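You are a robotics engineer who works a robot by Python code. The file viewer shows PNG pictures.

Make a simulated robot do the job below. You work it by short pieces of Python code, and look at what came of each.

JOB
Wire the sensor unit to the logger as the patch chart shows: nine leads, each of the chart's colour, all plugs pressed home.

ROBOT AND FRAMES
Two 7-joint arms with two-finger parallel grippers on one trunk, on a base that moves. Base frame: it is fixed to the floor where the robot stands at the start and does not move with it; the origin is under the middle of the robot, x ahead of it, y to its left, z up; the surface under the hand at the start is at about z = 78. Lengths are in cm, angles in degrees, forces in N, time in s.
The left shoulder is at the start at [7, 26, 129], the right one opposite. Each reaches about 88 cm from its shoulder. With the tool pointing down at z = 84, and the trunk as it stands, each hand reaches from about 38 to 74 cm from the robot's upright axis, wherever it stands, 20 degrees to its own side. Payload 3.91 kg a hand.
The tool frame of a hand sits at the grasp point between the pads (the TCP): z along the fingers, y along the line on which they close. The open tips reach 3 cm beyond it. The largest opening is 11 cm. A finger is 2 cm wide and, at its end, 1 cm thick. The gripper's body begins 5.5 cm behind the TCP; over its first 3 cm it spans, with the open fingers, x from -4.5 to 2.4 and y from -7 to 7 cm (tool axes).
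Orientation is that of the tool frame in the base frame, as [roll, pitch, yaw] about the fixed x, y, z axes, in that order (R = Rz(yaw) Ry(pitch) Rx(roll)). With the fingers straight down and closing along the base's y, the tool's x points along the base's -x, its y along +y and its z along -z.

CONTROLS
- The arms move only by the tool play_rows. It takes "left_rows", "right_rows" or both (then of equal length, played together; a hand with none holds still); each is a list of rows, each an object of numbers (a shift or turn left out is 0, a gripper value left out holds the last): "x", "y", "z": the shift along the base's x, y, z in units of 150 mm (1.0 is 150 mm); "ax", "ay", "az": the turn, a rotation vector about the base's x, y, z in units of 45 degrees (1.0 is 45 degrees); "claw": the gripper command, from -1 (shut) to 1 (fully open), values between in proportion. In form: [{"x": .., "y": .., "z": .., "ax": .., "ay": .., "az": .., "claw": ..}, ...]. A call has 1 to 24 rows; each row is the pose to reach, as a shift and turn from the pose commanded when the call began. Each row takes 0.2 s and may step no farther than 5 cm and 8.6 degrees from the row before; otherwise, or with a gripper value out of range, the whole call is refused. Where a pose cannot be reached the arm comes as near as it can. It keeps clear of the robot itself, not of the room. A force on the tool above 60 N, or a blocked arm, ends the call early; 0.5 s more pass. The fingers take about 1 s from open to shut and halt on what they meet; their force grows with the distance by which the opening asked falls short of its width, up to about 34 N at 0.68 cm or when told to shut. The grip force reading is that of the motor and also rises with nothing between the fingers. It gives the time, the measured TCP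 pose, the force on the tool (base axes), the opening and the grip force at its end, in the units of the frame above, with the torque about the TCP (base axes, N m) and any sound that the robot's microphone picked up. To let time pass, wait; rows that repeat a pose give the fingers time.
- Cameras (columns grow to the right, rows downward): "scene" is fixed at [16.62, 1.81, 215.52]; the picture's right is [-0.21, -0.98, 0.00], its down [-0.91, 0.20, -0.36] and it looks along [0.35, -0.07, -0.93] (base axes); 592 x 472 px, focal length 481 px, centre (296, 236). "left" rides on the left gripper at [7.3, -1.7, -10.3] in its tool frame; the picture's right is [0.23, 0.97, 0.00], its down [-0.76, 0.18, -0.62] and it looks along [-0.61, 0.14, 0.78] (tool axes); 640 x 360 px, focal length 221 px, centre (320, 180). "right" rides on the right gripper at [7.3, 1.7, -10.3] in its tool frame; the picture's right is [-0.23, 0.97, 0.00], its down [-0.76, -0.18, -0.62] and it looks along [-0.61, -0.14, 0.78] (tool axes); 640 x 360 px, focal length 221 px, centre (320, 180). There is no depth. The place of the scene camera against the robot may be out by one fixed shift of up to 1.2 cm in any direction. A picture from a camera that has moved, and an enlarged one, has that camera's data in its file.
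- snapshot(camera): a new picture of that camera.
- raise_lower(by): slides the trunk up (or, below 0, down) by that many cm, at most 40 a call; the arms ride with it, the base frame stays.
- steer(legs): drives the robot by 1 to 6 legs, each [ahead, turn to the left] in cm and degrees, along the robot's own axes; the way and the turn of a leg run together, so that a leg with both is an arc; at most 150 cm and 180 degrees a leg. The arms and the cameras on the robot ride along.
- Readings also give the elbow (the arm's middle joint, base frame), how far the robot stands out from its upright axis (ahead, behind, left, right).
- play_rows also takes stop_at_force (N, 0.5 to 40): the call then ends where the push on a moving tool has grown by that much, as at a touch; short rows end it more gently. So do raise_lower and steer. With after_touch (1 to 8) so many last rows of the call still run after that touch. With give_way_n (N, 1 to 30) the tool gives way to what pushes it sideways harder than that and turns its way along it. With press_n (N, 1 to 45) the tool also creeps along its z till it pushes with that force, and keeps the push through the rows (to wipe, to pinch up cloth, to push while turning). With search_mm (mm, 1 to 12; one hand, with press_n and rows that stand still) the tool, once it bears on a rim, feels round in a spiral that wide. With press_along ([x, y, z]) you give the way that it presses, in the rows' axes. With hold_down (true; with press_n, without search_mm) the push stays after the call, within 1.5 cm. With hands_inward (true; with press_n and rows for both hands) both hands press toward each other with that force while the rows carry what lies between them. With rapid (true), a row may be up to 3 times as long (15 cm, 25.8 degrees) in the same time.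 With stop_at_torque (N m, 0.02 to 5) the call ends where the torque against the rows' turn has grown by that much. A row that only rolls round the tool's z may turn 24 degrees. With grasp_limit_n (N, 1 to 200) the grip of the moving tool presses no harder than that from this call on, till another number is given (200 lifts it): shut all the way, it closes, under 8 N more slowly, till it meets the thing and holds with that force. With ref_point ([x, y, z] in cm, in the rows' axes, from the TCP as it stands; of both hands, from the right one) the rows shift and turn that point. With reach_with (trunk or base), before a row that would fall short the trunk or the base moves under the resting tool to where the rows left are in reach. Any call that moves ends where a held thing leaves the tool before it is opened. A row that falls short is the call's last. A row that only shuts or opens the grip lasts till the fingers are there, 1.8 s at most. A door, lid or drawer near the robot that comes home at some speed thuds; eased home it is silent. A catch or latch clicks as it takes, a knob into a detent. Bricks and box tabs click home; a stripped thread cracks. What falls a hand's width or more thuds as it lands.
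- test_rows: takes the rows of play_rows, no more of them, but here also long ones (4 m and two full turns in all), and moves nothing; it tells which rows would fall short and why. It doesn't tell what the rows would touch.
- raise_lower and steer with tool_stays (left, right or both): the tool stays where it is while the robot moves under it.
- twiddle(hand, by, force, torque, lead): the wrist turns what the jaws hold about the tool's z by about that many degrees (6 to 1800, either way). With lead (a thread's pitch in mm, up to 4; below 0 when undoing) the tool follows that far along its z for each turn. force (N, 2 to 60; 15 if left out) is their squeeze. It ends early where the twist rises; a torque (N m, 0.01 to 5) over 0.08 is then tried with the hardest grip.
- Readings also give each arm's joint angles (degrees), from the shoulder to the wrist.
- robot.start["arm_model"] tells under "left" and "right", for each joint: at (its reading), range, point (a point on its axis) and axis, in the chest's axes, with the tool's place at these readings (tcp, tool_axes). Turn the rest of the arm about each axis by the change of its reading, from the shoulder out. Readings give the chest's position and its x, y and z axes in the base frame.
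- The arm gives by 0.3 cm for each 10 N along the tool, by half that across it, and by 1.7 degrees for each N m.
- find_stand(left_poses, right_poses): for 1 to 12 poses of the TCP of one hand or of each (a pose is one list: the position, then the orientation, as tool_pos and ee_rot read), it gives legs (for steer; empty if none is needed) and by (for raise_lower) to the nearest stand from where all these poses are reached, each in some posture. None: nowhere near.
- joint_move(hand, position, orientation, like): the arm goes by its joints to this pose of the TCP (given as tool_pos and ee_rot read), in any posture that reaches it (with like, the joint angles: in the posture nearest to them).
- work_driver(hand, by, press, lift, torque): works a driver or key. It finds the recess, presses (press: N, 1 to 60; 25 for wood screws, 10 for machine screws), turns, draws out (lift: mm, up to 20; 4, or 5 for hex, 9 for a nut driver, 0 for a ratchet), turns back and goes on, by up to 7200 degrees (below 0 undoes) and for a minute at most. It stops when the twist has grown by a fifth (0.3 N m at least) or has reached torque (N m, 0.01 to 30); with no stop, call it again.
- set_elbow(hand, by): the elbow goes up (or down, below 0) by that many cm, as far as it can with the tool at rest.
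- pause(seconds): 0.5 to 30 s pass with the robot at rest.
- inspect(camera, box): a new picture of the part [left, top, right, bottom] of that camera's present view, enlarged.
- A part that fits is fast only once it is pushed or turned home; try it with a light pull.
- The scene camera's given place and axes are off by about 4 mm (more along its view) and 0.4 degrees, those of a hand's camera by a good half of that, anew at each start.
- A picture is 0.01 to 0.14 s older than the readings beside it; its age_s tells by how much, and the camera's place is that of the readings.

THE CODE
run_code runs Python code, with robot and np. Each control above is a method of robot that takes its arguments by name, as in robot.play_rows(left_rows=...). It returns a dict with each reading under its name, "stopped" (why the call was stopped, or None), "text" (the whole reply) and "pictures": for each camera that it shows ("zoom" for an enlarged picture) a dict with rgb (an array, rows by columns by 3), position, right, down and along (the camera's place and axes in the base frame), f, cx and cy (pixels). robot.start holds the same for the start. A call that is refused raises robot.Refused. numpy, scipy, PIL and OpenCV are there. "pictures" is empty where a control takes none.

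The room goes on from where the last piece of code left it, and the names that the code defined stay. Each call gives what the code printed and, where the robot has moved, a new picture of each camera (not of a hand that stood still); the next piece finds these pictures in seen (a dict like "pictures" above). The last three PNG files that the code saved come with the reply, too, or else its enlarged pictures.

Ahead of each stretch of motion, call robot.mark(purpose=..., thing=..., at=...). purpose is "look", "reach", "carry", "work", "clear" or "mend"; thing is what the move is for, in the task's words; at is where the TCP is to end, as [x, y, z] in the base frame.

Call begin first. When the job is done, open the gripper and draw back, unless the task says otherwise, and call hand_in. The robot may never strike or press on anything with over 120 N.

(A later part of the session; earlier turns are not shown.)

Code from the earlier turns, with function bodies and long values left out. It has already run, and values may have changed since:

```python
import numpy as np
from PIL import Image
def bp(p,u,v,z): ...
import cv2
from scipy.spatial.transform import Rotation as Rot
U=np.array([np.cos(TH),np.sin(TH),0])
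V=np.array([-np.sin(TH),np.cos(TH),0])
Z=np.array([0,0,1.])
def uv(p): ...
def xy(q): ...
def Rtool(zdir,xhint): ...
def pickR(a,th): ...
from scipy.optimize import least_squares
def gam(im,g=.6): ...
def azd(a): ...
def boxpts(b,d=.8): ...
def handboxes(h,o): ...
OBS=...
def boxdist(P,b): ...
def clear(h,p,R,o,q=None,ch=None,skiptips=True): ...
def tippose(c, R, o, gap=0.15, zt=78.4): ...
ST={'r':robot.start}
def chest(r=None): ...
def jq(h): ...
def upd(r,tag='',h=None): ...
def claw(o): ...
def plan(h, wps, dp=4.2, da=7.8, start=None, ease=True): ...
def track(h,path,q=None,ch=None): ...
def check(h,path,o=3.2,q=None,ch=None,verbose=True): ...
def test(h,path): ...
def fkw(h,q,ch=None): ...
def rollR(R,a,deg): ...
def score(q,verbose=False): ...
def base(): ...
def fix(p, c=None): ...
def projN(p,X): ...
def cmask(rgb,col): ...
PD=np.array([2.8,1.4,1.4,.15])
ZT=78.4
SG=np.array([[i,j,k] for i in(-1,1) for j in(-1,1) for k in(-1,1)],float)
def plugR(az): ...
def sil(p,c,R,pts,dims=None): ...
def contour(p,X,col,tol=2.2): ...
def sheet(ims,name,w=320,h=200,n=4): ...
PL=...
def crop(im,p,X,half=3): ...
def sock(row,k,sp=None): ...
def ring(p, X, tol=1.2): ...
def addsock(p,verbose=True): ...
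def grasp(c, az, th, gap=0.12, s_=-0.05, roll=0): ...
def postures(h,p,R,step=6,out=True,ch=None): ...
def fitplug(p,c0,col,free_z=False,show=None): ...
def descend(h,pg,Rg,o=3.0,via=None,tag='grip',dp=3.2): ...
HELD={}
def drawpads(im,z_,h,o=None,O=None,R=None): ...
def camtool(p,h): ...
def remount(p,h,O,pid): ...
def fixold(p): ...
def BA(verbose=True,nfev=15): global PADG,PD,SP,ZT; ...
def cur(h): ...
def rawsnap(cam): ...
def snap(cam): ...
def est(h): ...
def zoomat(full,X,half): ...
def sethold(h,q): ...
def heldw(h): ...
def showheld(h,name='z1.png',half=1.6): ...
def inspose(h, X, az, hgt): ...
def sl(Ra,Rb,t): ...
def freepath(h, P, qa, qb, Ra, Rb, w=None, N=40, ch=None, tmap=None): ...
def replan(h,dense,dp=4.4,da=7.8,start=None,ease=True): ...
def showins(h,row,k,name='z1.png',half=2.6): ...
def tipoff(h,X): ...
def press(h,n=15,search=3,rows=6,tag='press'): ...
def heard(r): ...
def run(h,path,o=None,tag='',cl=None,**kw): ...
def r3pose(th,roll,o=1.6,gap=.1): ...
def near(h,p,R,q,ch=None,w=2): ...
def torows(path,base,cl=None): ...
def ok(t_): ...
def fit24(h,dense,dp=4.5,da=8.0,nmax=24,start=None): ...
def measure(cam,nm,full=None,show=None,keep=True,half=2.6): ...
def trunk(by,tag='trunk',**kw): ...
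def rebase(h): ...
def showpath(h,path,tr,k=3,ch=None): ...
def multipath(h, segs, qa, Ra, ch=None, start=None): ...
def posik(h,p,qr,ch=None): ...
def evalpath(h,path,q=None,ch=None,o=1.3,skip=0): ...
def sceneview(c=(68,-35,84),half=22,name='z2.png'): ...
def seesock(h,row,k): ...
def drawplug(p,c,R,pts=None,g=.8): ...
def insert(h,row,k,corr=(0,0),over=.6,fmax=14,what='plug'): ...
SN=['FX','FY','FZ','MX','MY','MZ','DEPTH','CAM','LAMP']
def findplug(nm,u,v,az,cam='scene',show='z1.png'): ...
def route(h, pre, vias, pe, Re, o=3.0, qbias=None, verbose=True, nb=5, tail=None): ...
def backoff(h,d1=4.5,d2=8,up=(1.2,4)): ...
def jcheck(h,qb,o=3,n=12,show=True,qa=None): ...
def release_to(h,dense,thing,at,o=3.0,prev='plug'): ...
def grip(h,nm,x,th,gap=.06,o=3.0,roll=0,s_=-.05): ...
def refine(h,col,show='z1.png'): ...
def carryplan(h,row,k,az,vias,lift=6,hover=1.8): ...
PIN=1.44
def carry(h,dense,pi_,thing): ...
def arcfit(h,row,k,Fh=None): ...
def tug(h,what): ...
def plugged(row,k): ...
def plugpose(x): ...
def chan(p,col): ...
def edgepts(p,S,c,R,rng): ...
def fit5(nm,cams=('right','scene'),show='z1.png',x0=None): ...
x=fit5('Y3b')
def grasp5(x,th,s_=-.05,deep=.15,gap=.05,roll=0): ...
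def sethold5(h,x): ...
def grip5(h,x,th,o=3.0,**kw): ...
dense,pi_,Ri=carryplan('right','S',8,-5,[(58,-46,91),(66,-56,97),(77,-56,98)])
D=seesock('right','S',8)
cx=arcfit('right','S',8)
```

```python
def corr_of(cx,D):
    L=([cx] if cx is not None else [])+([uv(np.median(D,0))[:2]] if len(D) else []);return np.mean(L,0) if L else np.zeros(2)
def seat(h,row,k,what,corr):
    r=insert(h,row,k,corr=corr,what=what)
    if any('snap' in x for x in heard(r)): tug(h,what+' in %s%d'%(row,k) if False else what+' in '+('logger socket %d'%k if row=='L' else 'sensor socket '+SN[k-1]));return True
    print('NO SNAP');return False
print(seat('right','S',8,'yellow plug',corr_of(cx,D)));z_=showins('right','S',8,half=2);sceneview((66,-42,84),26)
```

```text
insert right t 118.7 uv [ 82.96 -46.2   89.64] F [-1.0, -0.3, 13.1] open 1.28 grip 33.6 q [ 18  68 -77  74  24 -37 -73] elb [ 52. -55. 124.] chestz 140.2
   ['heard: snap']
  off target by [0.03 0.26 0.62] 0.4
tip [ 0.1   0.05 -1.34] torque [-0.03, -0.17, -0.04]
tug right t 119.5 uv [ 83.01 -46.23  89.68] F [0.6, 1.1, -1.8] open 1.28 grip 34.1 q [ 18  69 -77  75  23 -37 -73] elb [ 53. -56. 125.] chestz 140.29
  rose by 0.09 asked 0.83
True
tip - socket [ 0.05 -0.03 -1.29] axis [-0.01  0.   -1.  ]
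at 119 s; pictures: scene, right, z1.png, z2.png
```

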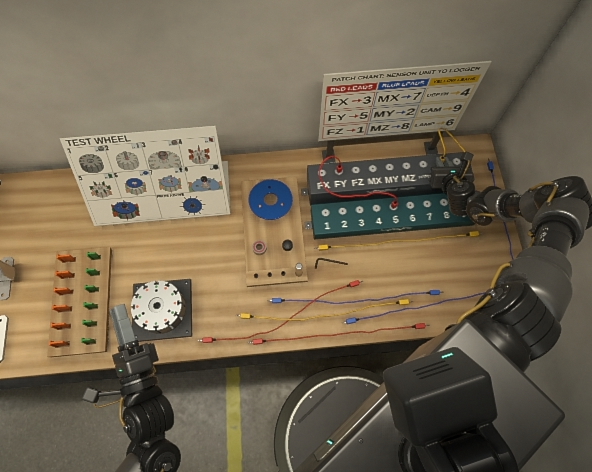

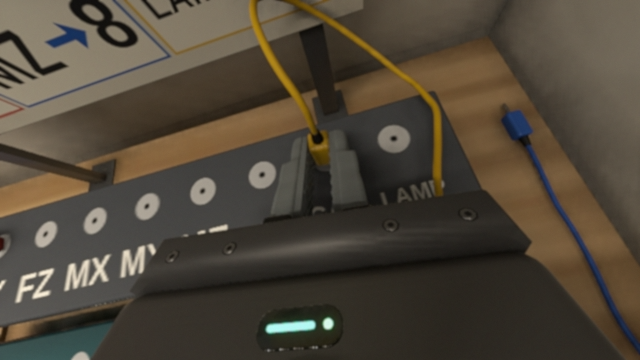

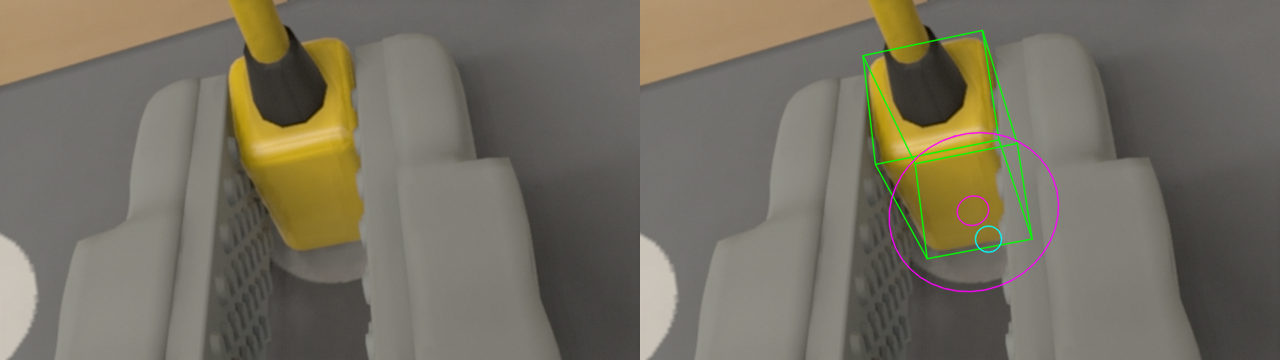

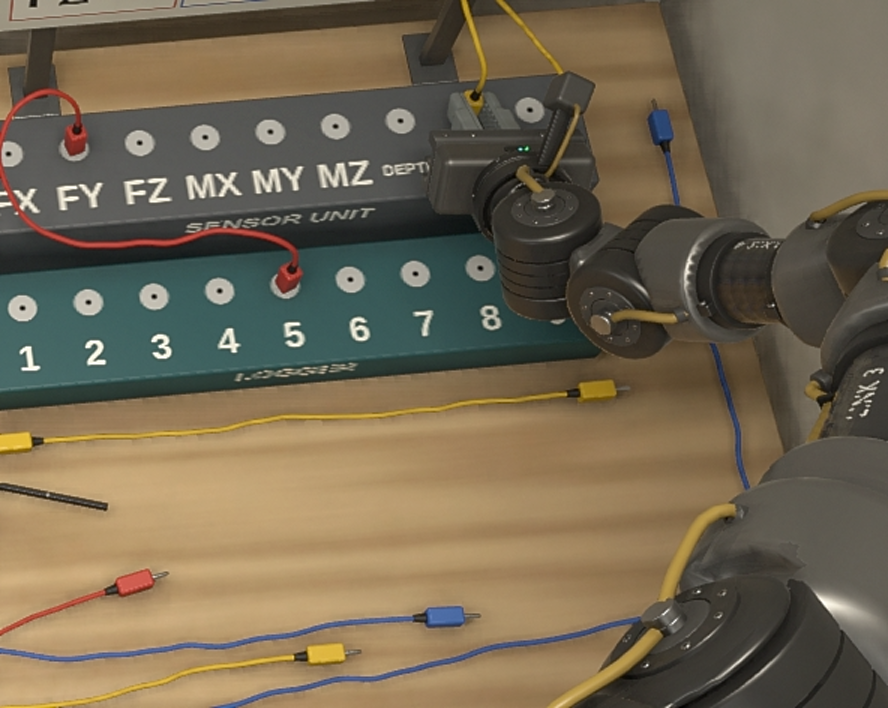

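```python
def rollsign(x,deg):
    # roll that leans the hand toward the robot
    a=azd(x[2]);R=pickR(a,25);return deg if (Rot.from_rotvec(a*np.radians(deg)).as_matrix()@R[:,2])@U>R[:,2]@U else -deg
def goto(h,nm,th,vias,thing,o=3.0,roll=0,back=None,x=None,hov=5.5,do=True):
    x=np.r_[PL[nm],0,0][:5] if x is None else x;pg,Rg=grasp5(x,th,roll=roll);print('grasp clear',clear(h,pg,Rg,o))
    dense=route(h,backoff(h,*(back or (4.5,8,(1.2,4)))),[xy(v) for v in vias],pg+Z*hov,Rg,tail=None)
    path,kw=fit24(h,dense,nmax=22);t_=test(h,path+[(pg,Rg)])
    if do and ok(t_): return release_to(h,dense,thing,pg,o=o)
    print('not moved')
x=np.r_[PL['Y1r'],0,0];RL=rollsign(x,6);print(RL)
r=goto('right','Y1r',25,[(69,-50,95)],'yellow lead in front of the logger, right plug',o=2.4,roll=RL)
if r: plugged('S',8);x=fit5('Y1r');sceneview((72,-42,84),26)
```

```text
6
grasp clear (np.float64(0.5353169593947484), 'logger')
turn cost 28 rows 19 margin 25 err 0.0 elbow v -61 z 126 clear 1.5 logger [  25   74  -74   89  -57  -35 -130]
joint cost 27 rows 19 margin 27 err 0.0 elbow v -61 z 126 clear 1.5 logger [  26   74  -75   89  -57  -35 -130]
joint cost 26 rows 19 margin 27 err 0.0 elbow v -61 z 127 clear 1.5 logger [  26   74  -75   89  -57  -35 -130]
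joint cost 45 rows 36 margin 27 err 0.0 elbow v -62 z 106 clear 1.5 logger [-11  21  23  89  52 -88  55]
joint cost 46 rows 36 margin 27 err 0.0 elbow v -62 z 106 clear 1.5 logger [-12  21  24  90  47 -88  59]
joint cost 46 rows 36 margin 27 err 0.0 elbow v -62 z 106 clear 1.5 logger [-12  21  25  91  42 -88  64]
test: every row is in reach
test: every row is in reach
next right t 124.1 uv [ 63.76 -53.2   86.84] F [0.0, 0.6, 0.5] open 2.4 grip 0.1 q [  25   74  -72   88  -58  -36 -130] elb [ 54. -56. 128.] chestz 140.31
Y1r u v az pitch roll [ 63.96 -54.9  -89.62  -0.66   0.15] z 0.68 scene off [-0. -0.] res [np.float64(0.012), None] [44, 0]
at 124 s; pictures: scene, right, z1.png, z2.png
```

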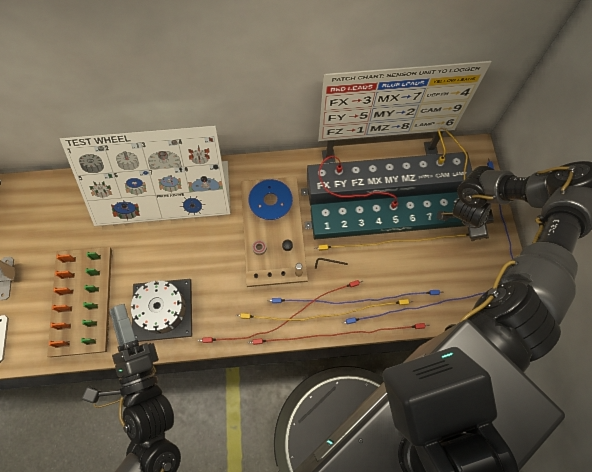

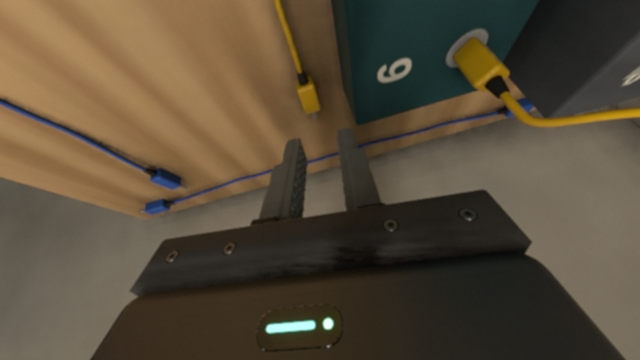

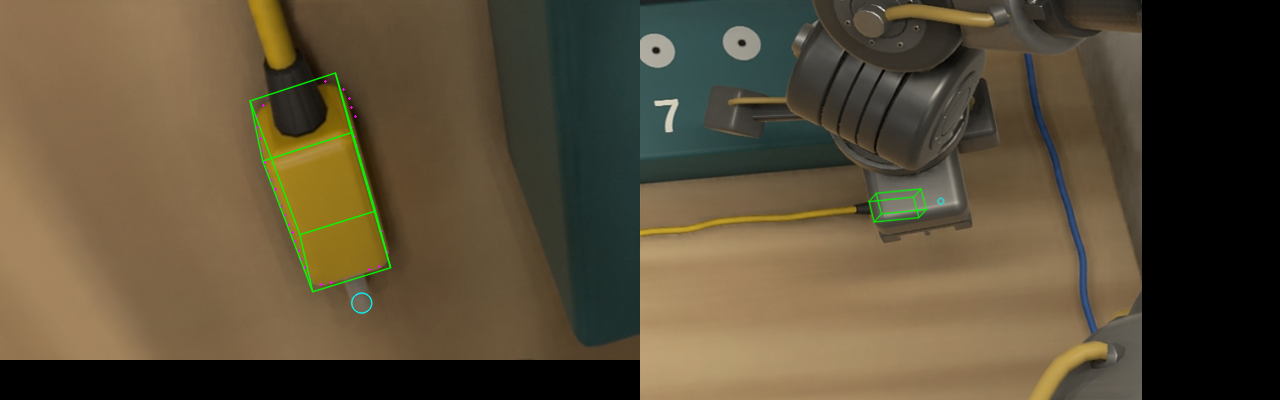

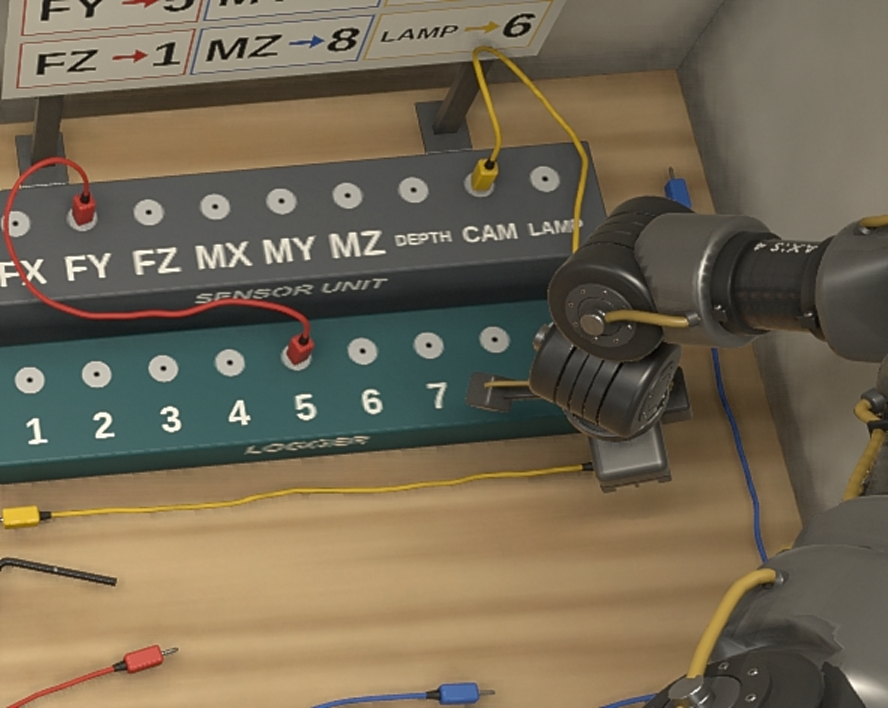

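```python
x[3]=0;r=grip5('right',x,25,o=2.4,roll=RL);assert 1.2<r['right_opening']<1.45
zh=refine('right','Y',show='z3.png')
def tosocket(h,row,k,az,vias,thing,view=None):
    dense,pi_,Ri=carryplan(h,row,k,az,vias);r=carry(h,dense,pi_,thing)
    q=uv(sock(row,k));sceneview(view or (q[0]-6,q[1],84),24);D=seesock(h,row,k);cx=arcfit(h,row,k);showins(h,row,k);return corr_of(cx,D)
cr=tosocket('right','L',6,5,[(63.5,-50,89),(67,-41,92)],'yellow lead to logger socket 6');print(cr)
```

```text
rows 4 clear 0.6 logger @2 ikerr 0.01 margins [88 74 72 58 28 80 35] qend [  22   68  -75   78  -50  -34 -137] elbow end [ 53. -55. 125.] min v -56.0 min z 125.0
test: every row is in reach
grip right t 126.3 uv [ 63.63 -53.61  81.43] F [-0.3, 0.5, 0.6] open 1.29 grip 33.5 q [  25   68  -78   78  -50  -34 -135] elb [ 54. -54. 125.] chestz 140.24
held c [-0.08  0.    2.99] tilt 25.5
edges [(1, -0.35, np.float64(0.02)), (1, -0.25, np.float64(0.02)), (1, 0.25, np.float64(0.02)), (1, 0.35, np.float64(-0.17)), (-1, 0.42, np.float64(0.02))]
shift along -0.01 up 0.00 (size 0.01) c [-0.07  0.    2.98]
seat clear (np.float64(0.42973799353123354), 'logger') [ 71.07 -36.34  88.51]
turn cost 28 rows 17 margin 20 err 0.0 elbow v -61 z 118 clear 1.2 logger [   5   59  -77   89   62  -41 -109]
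joint cost 26 rows 17 margin 23 err 0.0 elbow v -61 z 118 clear 1.3 logger [   5   58  -75   89   61  -41 -110]
joint cost 27 rows 17 margin 22 err 0.0 elbow v -61 z 118 clear 1.3 logger [   5   58  -76   89   62  -41 -110]
joint cost 27 rows 17 margin 22 err 0.0 elbow v -61 z 118 clear 1.2 logger [   5   59  -76   89   62  -41 -109]
joint cost 27 rows 17 margin 22 err 0.0 elbow v -61 z 118 clear 1.2 logger [   6   59  -77   89   62  -41 -109]
joint cost 97 rows 58 margin 1 err 0.0 elbow v -61 z 102 clear 1.2 logger [  2 -11  67  93 -32 -23 171]
rows 17 clear 1.3 logger @0 ikerr 0.01 margins [70 60 66 36 23 74 39] qend [   5   58  -75   89   61  -41 -110] elbow end [ 48. -55. 118.] min v -61.0 min z 118.0
test: every row is in reach
carry right t 130.1 uv [ 71.01 -36.23  88.37] F [0.2, 0.4, 0.7] open 1.29 grip 34.1 q [   5   59  -76   90   61  -41 -109] elb [ 48. -55. 118.] chestz 140.11
  L 7 seen - model [0.   0.06]
  S 6 seen - model [-0.12 -0.07]
  S 5 seen - model [-0.04 -0.11]
  S 7 seen - model [-0.2 -0. ]
  L 4 seen - model [ 0.13 -0.05]
  L 8 seen - model [-0.05  0.15]
  rim of L 6 seen - model [0.04 0.04] from 138 degrees
tip - socket [-0.06  0.08  1.7 ] axis [-0.01 -0.   -1.  ]
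[-0.    0.01]
at 130 s; pictures: scene, right, z3.png, z2.png, z1.png
```

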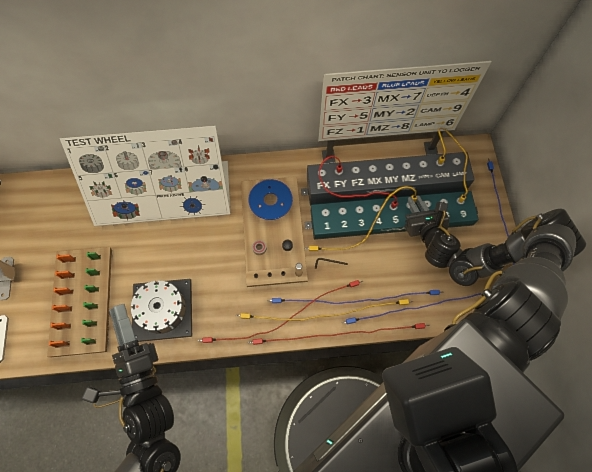

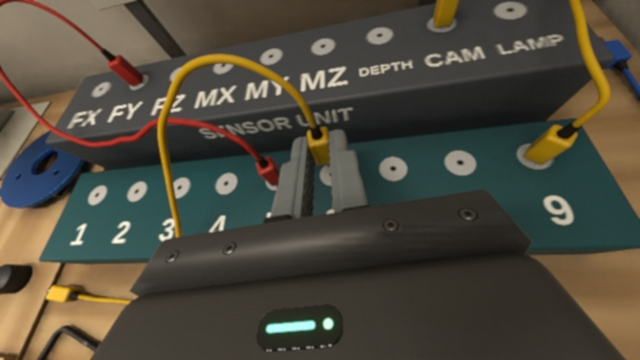

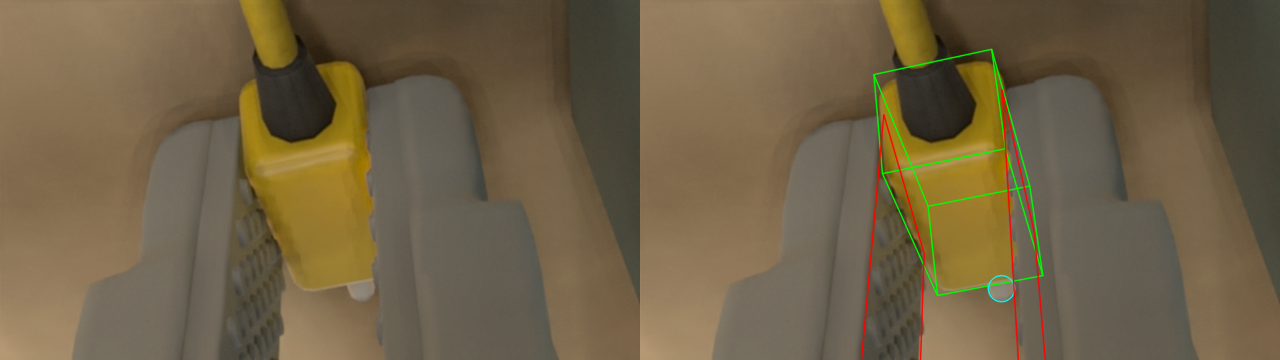

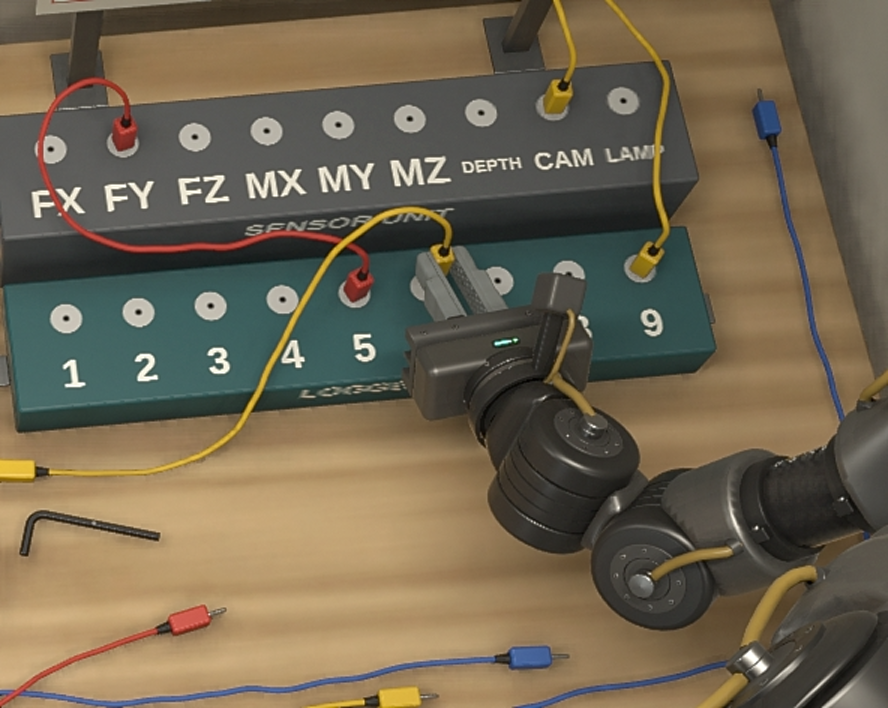

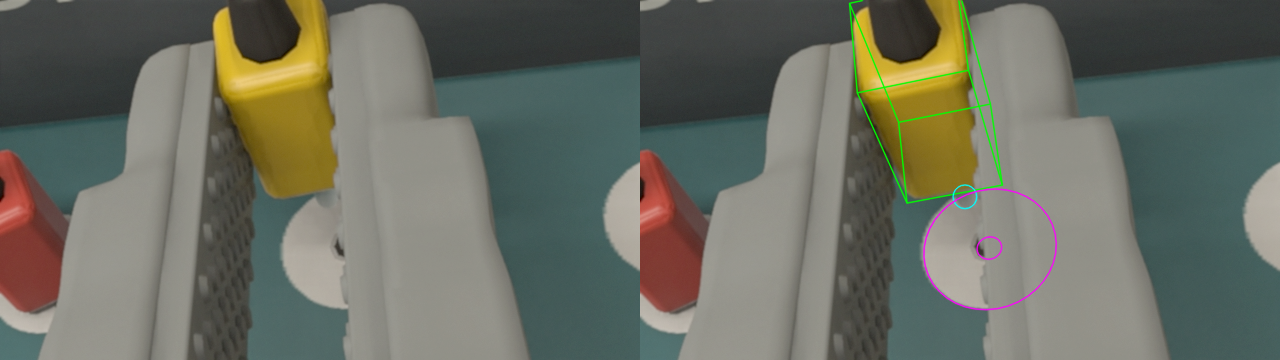

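```python
def corr_of(cx,D): return cx if cx is not None else (uv(np.median(D,0))[:2] if len(D) else np.zeros(2))
done=seat('right','L',6,'yellow plug',(.04,.04))
def scenefit(nm,px=None,az=None,show='z1.png'):
    if px is not None:
        g=uv(bp(fix(snap('scene')),*px,78.8));PL[nm]=(g[0],g[1],az if az is not None else PL[nm][2])
    x=measure('scene',nm,keep=False,half=3,show=show)
    if x is not None: PL[nm]=tuple(x[:3])
    return x
scenefit('Y1l',(314,249))
```

```text
insert right t 132.9 uv [ 71.13 -36.32  85.23] F [0.0, 1.6, 12.0] open 1.29 grip 33.8 q [   5   54  -75   81   59  -37 -105] elb [ 47. -53. 116.] chestz 140.13
   ['heard: snap']
tip [ 0.08  0.08 -1.43] torque [0.06, -0.29, 0.06]
tug right t 133.8 uv [ 71.16 -36.44  85.37] F [1.9, 1.9, -3.9] open 1.29 grip 34.1 q [   5   55  -75   82   58  -38 -105] elb [ 47. -54. 116.] chestz 140.1
  rose by 0.15 asked 0.78
plug scene [62.41 -4.97 87.69] med res 0.021
at 134 s; pictures: scene, right, z1.png
```

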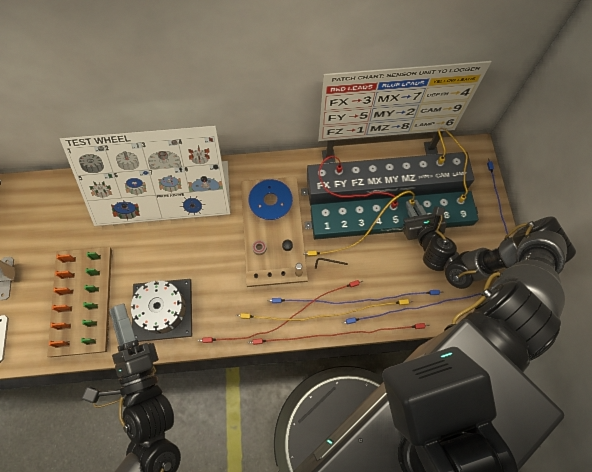

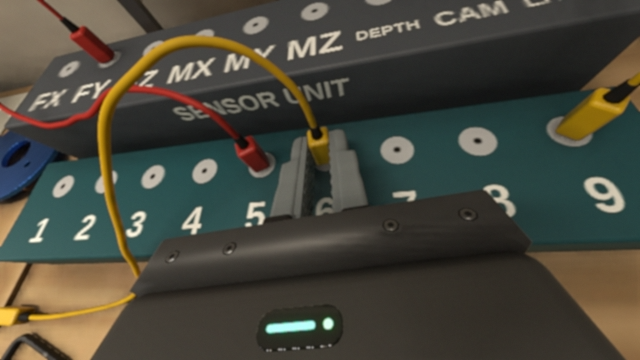

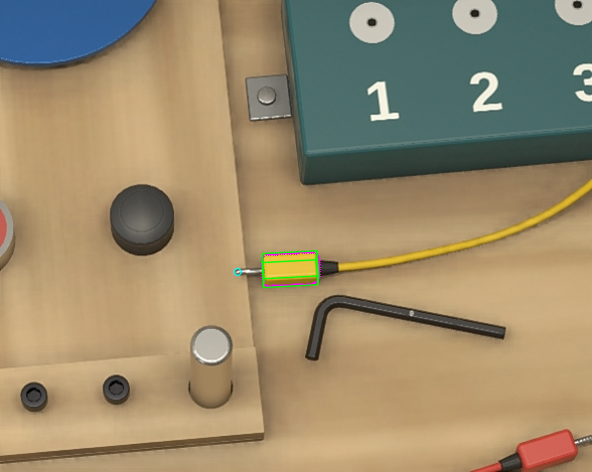

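```python
OBS['tray']=((52,88),(-2.4,15),(70,79));OBS['knob']=((62.5,67),(0,4.5),(70,81.5));OBS['strip']=((52,57),(-2.8,15),(70,81));OBS['disc']=((72,87),(-.5,13.5),(70,81))
Fs=snap('scene');z_=zoomat(Fs,xy([*PL['Y1l'][:2],78.8]),3)
for nm,px in(('key corner',(328,304)),('key short end',(312,358)),('key long end',(505,333))): print(nm,uv(bp(fix(z_),*px,78.4)))
KEY0=z_
r=goto('right','Y1l',30,[(60,-25,91)],'yellow lead, free plug',o=2.3)
if r: plugged('L',6);x=fit5('Y1l')
```

```text
key corner [59.04 -5.9  78.4 ]
key short end [56.34 -4.81 78.4 ]
key long end [ 56.72 -14.41  78.4 ]
grasp clear (np.float64(1.6975760706068854), 'tray')
turn cost 48 rows 20 margin 1 err 0.0 elbow v -57 z 102 clear 2.3 logger [ 22 -20  61  87 -48 -91 -59]
joint cost 40 rows 22 margin 4 err 0.0 elbow v -58 z 117 clear 2.3 logger [ 36  46 -67  89 -39 -18  54]
joint cost 40 rows 22 margin 4 err 0.0 elbow v -58 z 117 clear 2.3 logger [ 37  46 -68  89 -38 -18  54]
joint cost 41 rows 22 margin 4 err 0.0 elbow v -58 z 117 clear 2.3 logger [ 35  46 -64  88 -40 -19  53]
joint cost 42 rows 23 margin 4 err 0.0 elbow v -58 z 117 clear 2.3 logger [ 38  47 -70  89 -37 -17  55]
test: every row is in reach
test: every row is in reach
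next right t 139.5 uv [62.4  -6.5  86.76] F [0.0, 0.3, -1.0] open 2.27 grip 0.1 q [ 32  45 -59  88 -42 -20  50] elb [ 55. -42. 116.] chestz 140.22
Y1l u v az pitch roll [62.37 -5.01 86.84 -0.44 -1.25] z 0.68 scene off [0.01 0.07] res [np.float64(0.024), np.float64(0.011)] [43, 31]
at 140 s; pictures: scene, right, z1.png
```

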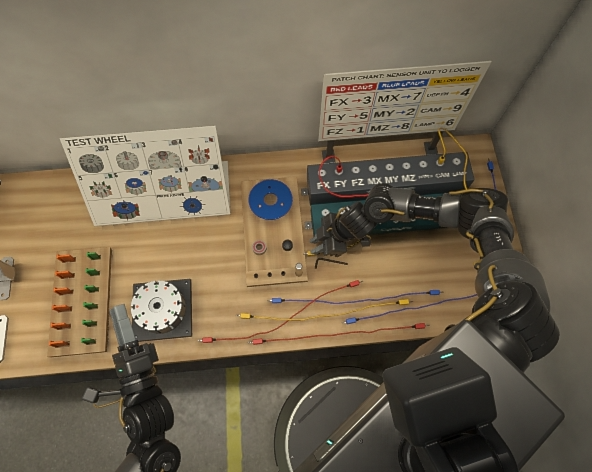

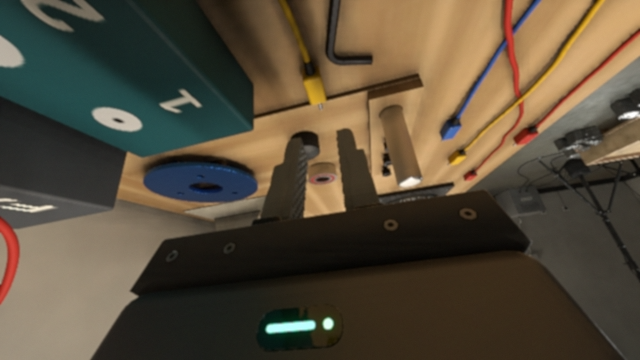

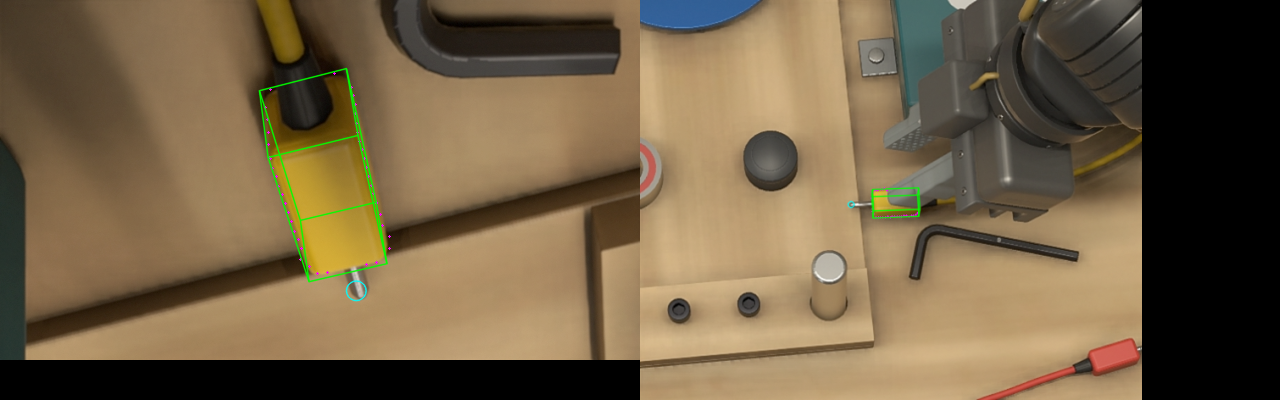

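```python
x[3]=0;x[4]=0;r=grip5('right',x,30,o=2.3,gap=.08);assert 1.2<r['right_opening']<1.45
zh=refine('right','Y',show='z3.png')
cr=tosocket('right','S',9,-12,[(62,-12,92),(64,-30,98),(72,-48,99)],'yellow lead to sensor socket LAMP');print(cr)
```

```text
rows 4 clear 1.7 tray @3 ikerr 0.01 margins [ 96  63  86  58  43  96 123] qend [ 30  40 -61  77 -36 -16  43] elbow end [ 54. -40. 114.] min v -41.0 min z 114.0
test: every row is in reach
grip right t 141.4 uv [62.29 -6.66 81.35] F [-0.4, -1.4, 0.2] open 1.29 grip 33.3 q [ 29  40 -60  78 -35 -16  43] elb [ 54. -40. 114.] chestz 140.22
held c [-0.09  0.    3.03] tilt 30.5
edges [(1, -0.35, np.float64(0.06)), (1, -0.25, np.float64(0.06)), (1, 0.25, np.float64(0.07)), (1, 0.35, np.float64(-0.05)), (-1, -0.42, np.float64(-0.06)), (-1, 0.42, np.float64(-0.04))]
shift along 0.02 up 0.04 (size 0.00) c [-0.14  0.    3.  ]
seat clear (np.float64(0.5273901151737164), 'sensor') [ 82.72 -51.14  92.8 ]
turn cost 31 rows 18 margin 9 err 0.0 elbow v -61 z 115 clear 2.5 pS8 [ 20  74 -81  78  23 -43 -65]
joint cost 23 rows 19 margin 24 err 0.0 elbow v -61 z 115 clear 2.5 pS8 [ 13  73 -71  78  23 -42 -69]
joint cost 24 rows 20 margin 25 err 0.0 elbow v -61 z 115 clear 2.5 pS8 [ 12  73 -70  78  23 -42 -69]
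joint cost 25 rows 21 margin 25 err 0.0 elbow v -61 z 115 clear 2.5 pS8 [ 12  73 -69  78  23 -42 -70]
joint cost 29 rows 25 margin 25 err 0.0 elbow v -61 z 115 clear 2.5 pS8 [ 12  73 -70  78  23 -42 -69]
joint cost 38 rows 34 margin 26 err 0.0 elbow v -61 z 115 clear 2.5 pS8 [ 14  73 -73  78  23 -43 -68]
rows 19 clear 2.5 pS8 @18 ikerr 0.01 margins [ 74  53  75  24  46  72 103] qend [ 13  73 -71  78  23 -42 -69] elbow end [ 51. -58. 127.] min v -61.0 min z 115.0
test: every row is in reach
carry right t 145.7 uv [ 82.65 -51.19  92.67] F [0.1, -0.6, 0.6] open 1.29 grip 33.7 q [ 14  74 -73  79  22 -43 -68] elb [ 52. -58. 127.] chestz 140.14
  S 7 seen - model [ 0.07 -0.18]
  rim of S 9 seen - model [ 0.1  -0.05] from 138 degrees
tip - socket [-0.08 -0.04  1.76] axis [-0.01 -0.   -1.  ]
[ 0.1  -0.05]
at 146 s; pictures: scene, right, z3.png, z2.png, z1.png
```

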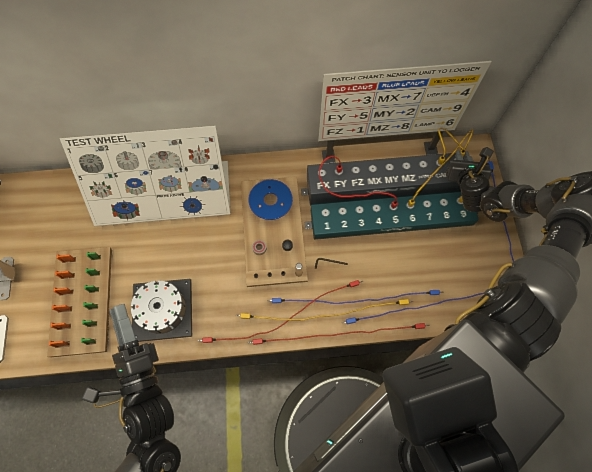

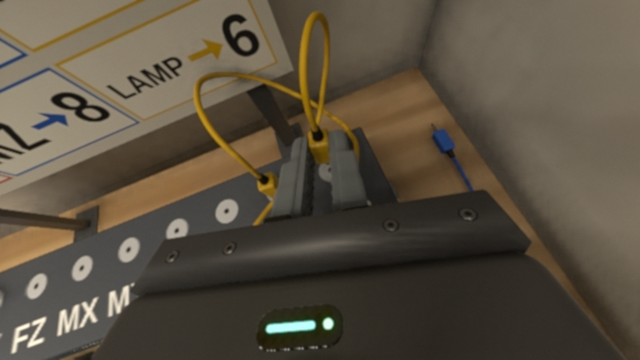

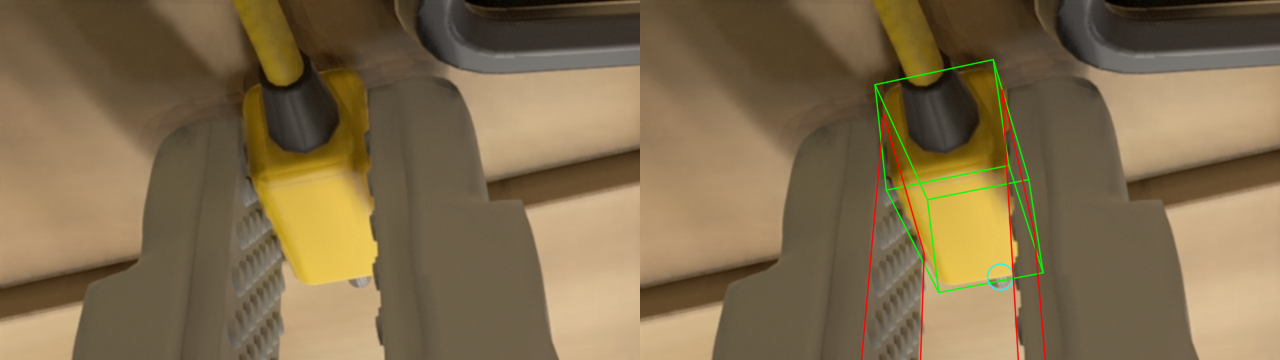

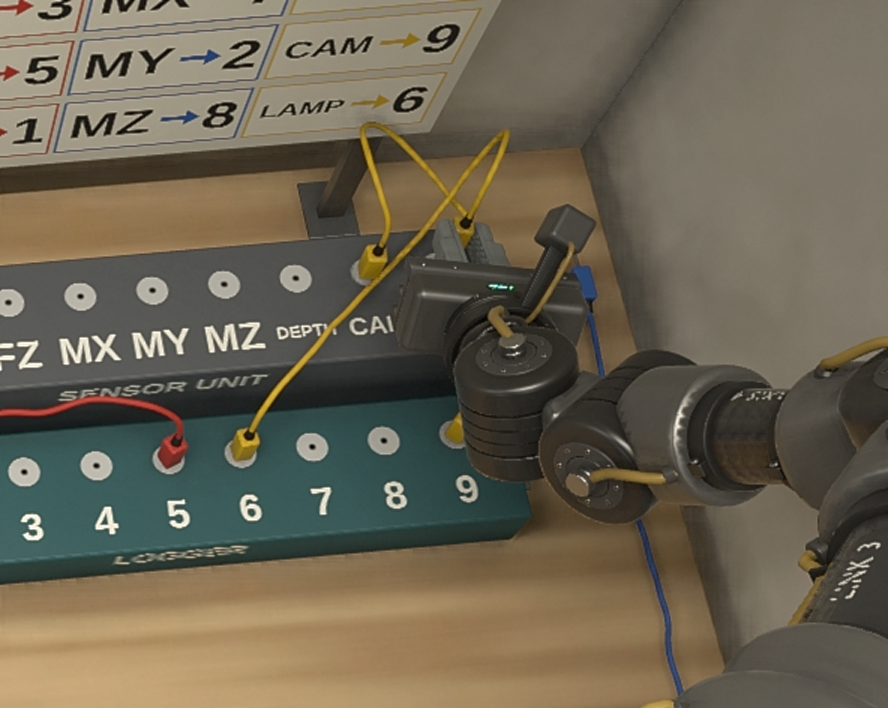

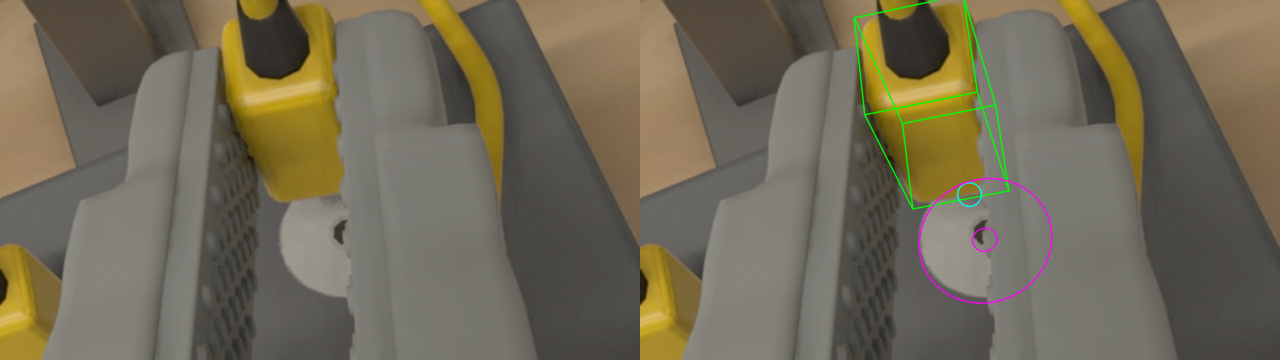

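```python
Fs=snap('scene');zs=zoomat(Fs,sock('S',9)+Z*3,8);Fh=snap('right');zh=zoomat(Fh,sock('S',9)+V*2+Z*1,5.5)
a=gam(zs['rgb'],.7).copy();b=gam(zh['rgb'],.7).copy()
Image.fromarray(cv2.resize(a,None,fx=1.5,fy=1.5)).save('z1.png');Image.fromarray(cv2.resize(b,None,fx=1.5,fy=1.5)).save('z2.png')
```

```text
at 146 s; pictures: z1.png, z2.png
```

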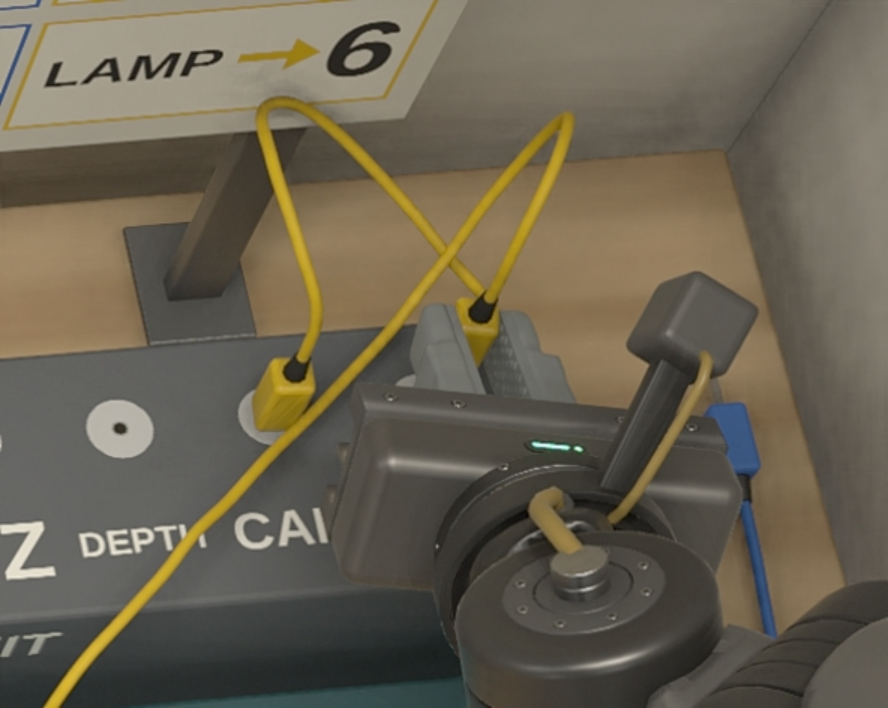

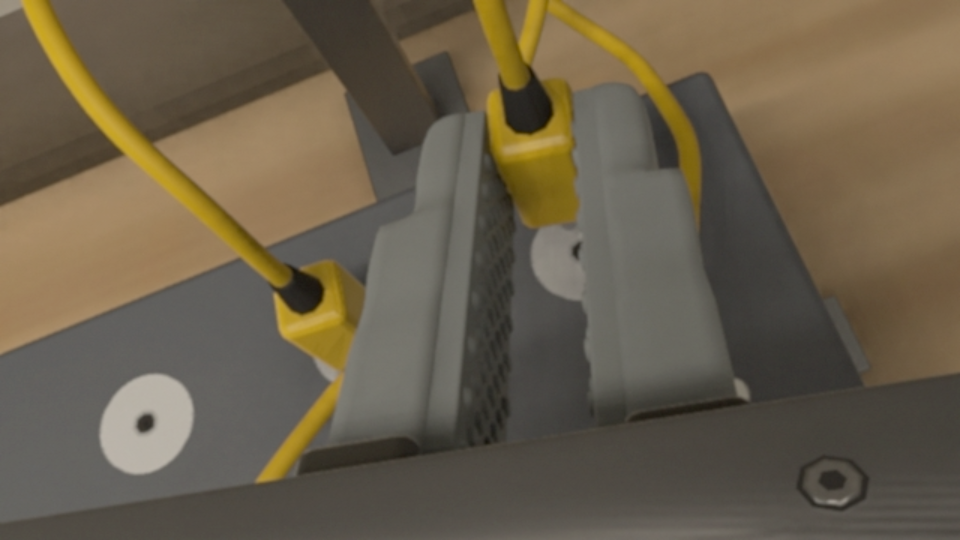

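```python
done=seat('right','S',9,'yellow plug',cr);z_=showins('right','S',9,half=2)
for nm in('B3n','B3f','B2r','B2l'): print(nm,np.round(PL[nm],1))
```

```text
insert right t 148.5 uv [ 82.75 -51.12  89.56] F [-2.8, 1.4, 11.6] open 1.28 grip 33.6 q [ 14  68 -73  71  24 -40 -68] elb [ 51. -56. 124.] chestz 140.01
   ['heard: snap']
  off target by [-0.14  0.04  0.56] 0.2
tip [ 0.04  0.01 -1.34] torque [-0.11, -0.16, 0.0]
tug right t 149.4 uv [ 82.81 -51.13  89.61] F [-2.5, 0.5, 1.9] open 1.28 grip 33.8 q [ 14  69 -73  72  23 -40 -68] elb [ 51. -57. 124.] chestz 140.03
  rose by 0.05 asked 0.76
tip - socket [ 0.09  0.   -1.31] axis [-0.01  0.   -1.  ]
B3n [ 40.5 -64.9 178. ]
B3f [ 86.8 -65.6  -0.6]
B2r [ 46.3 -60.  -76.3]
B2l [ 41.1 -13.9  95.7]
at 149 s; pictures: scene, right, z1.png
```

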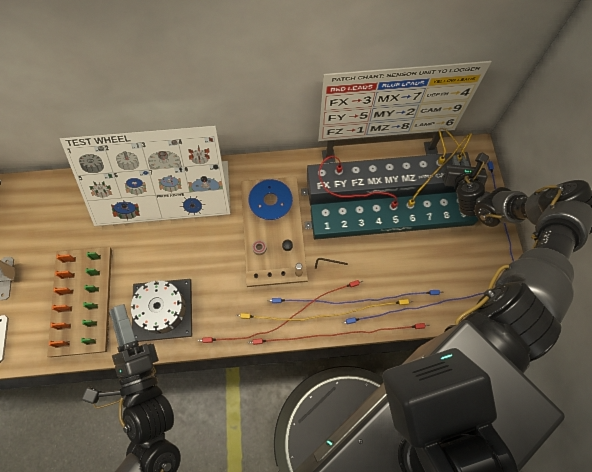

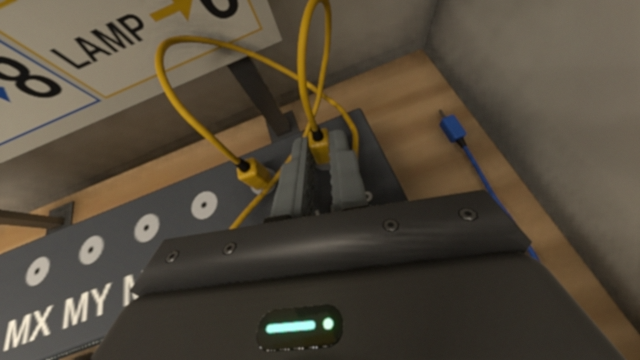

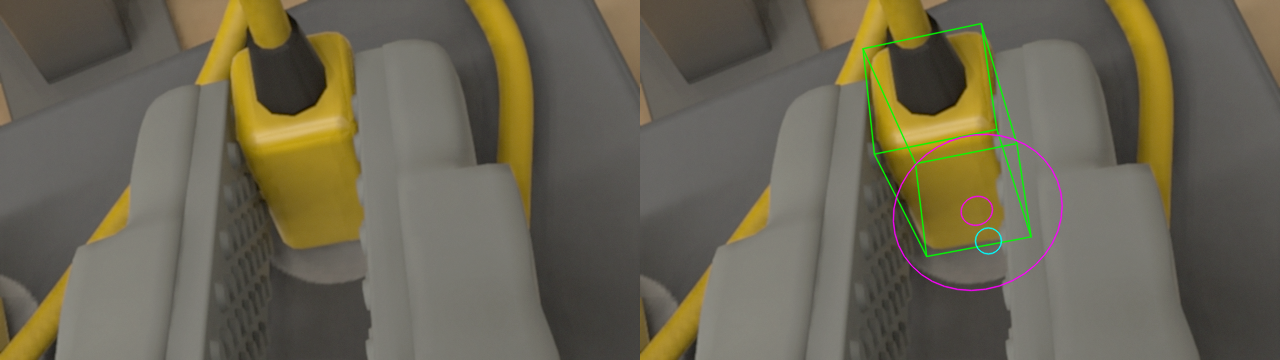

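```python
def tug(h,what,more=False):
    z0=est(h)[0][2]
    for k in range(2):
        p0,R0_=cur(h);f=ST['r'][h+'_contact_force'][2];dz=float(np.clip((f+3.8)/18,.2,1.0))
        robot.mark(purpose='work',thing=what+': light pull',at=(p0+Z*dz).tolist())
        r=run(h,[(p0+Z*dz,R0_)]*3,tag='tug');print('  rose by %.2f'%(est(h)[0][2]-z0),'asked %.2f'%dz)
        if r[h+'_contact_force'][2]<-1.5 or more: break
    return r
r=tug('right','yellow plug in sensor socket LAMP',True)
for nm,th,rl in(('B3f',25,0),('B3f',30,0),('B3f',30,6),('B3n',22,0),('B3n',30,0),('B2r',22,0),('B2l',25,0)):
    x=np.r_[PL[nm],0,0];pg,Rg=grasp5(x,th,roll=rl);ps_=postures('right',pg,Rg,6)
    print(nm,th,rl,clear('right',pg,Rg,2.6),[(np.round(o[0]).astype(int).tolist(),np.round(o[1]).tolist(),round(o[2])) for o in ps_[:2]])
```

```text
tug right t 150.1 uv [ 82.96 -51.27  89.83] F [-2.4, 1.4, -8.7] open 1.28 grip 33.9 q [ 14  70 -73  73  22 -40 -68] elb [ 52. -57. 125.] chestz 140.18
  rose by 0.18 asked 0.32
B3f 25 0 (np.float64(2.321227918318968), 'wall') []
B3f 30 0 (np.float64(2.3385038881365716), 'wall') []
B3f 30 6 (np.float64(0.3287173433453461), 'wall') []
B3n 22 0 (np.float64(2.5661599053714497), 'wall') [([-15, 78, -70, 77, -23, 13, -58], [47.0, -62.0, 129.0], 51), ([6, 79, -99, 78, -14, 14, -52], [49.0, -61.0, 130.0], 48)]
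B3n 30 0 (np.float64(2.4691040746815816), 'wall') [([5, 75, -91, 70, -29, 23, -58], [49.0, -60.0, 127.0], 55), ([-8, 74, -71, 68, -38, 20, -64], [48.0, -61.0, 127.0], 46)]
B2r 22 0 (np.float64(3.298723962715215), 'table') [([27, 75, -118, 101, -15, -42, -142], [52.0, -58.0, 128.0], 29), ([-38, 11, 44, 100, -31, -69, 110], [16.0, -51.0, 110.0], 28)]
B2l 25 0 (np.float64(3.177646058034938), 'table') [([-15, 30, -20, 108, -48, -45, 20], [33.0, -50.0, 107.0], 36), ([-10, 38, -34, 109, -40, -42, 26], [38.0, -51.0, 109.0], 35)]
at 150 s; pictures: scene
```

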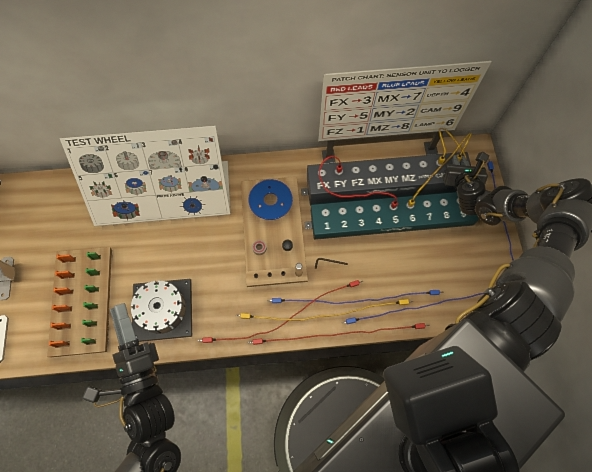

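```python
def tug(h,what):
    z0=est(h)[0][2];p0,R0_=cur(h);f=ST['r'][h+'_contact_force'][2];dz=float(np.clip((f+3.8)/19,.25,1.0))
    robot.mark(purpose='work',thing=what+': light pull',at=(p0+Z*dz).tolist())
    r=run(h,[(p0+Z*dz,R0_)]*4,tag='tug');print('  rose by %.2f'%(est(h)[0][2]-z0),'asked %.2f'%dz);return r
p_,R_=est('right');CMDE=p_-Z*.12
_est=est
def release_to(h,dense,thing,at,o=3.0,sink=0.):
    pe,Re=est(h);path,kw=fit24(h,dense,nmax=22,start=(pe,Re));f=ST['r'][h+'_contact_force'][2];z=-.1 if f<-6 else 0
    path=[(pe+Z*z,Re)]*2+path;t_=test(h,path);assert ok(t_)
    robot.mark(purpose='reach',thing=thing,at=list(map(float,at)))
    return run(h,path,cl=[claw(o)]*len(path),tag='next',**kw)
r=goto('right','B2r',22,[(64,-52,97),(52,-57,92)],'blue lead, right plug',o=2.6)
if r: plugged('S',9);x=fit5('B2r');sceneview((76,-44,84),18)
```

```text
grasp clear (np.float64(3.298723962715215), 'table')
turn cost 27 rows 21 margin 26 err 0.0 elbow v -62 z 127 clear 3.4 wall [  -3   84  -79  111  -23  -46 -146]
joint cost 27 rows 21 margin 25 err 0.0 elbow v -62 z 127 clear 3.5 wall [   0   84  -82  111  -22  -46 -146]
joint cost 81 rows 34 margin 12 err 0.0 elbow v -66 z 104 clear -0.6 wall [-20  -5  58 110  28 -82  29]
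joint cost 77 rows 34 margin 13 err 0.0 elbow v -66 z 104 clear -0.4 wall [-20  -5  58 110  31 -82  25]
joint cost 78 rows 34 margin 13 err 0.0 elbow v -66 z 104 clear -0.4 wall [-20  -5  59 111  26 -82  30]
joint cost 62 rows 34 margin 14 err 0.0 elbow v -64 z 103 clear 0.9 wall [-17  -5  57 109  48 -81   9]
test: every row is in reach
test: every row is in reach
next right t 155.1 uv [ 46.08 -58.8   87.01] F [-0.3, 0.3, 0.3] open 2.6 grip 0.0 q [  -2   84  -79  111  -24  -46 -146] elb [ 50. -61. 133.] chestz 140.13
B2r u v az pitch roll [ 46.24 -59.88 -82.66  -1.05   3.74] z 0.71 scene off [-0.  0.] res [np.float64(0.011), np.float64(0.054)] [45, 1]
at 155 s; pictures: scene, right, z1.png, z2.png
```

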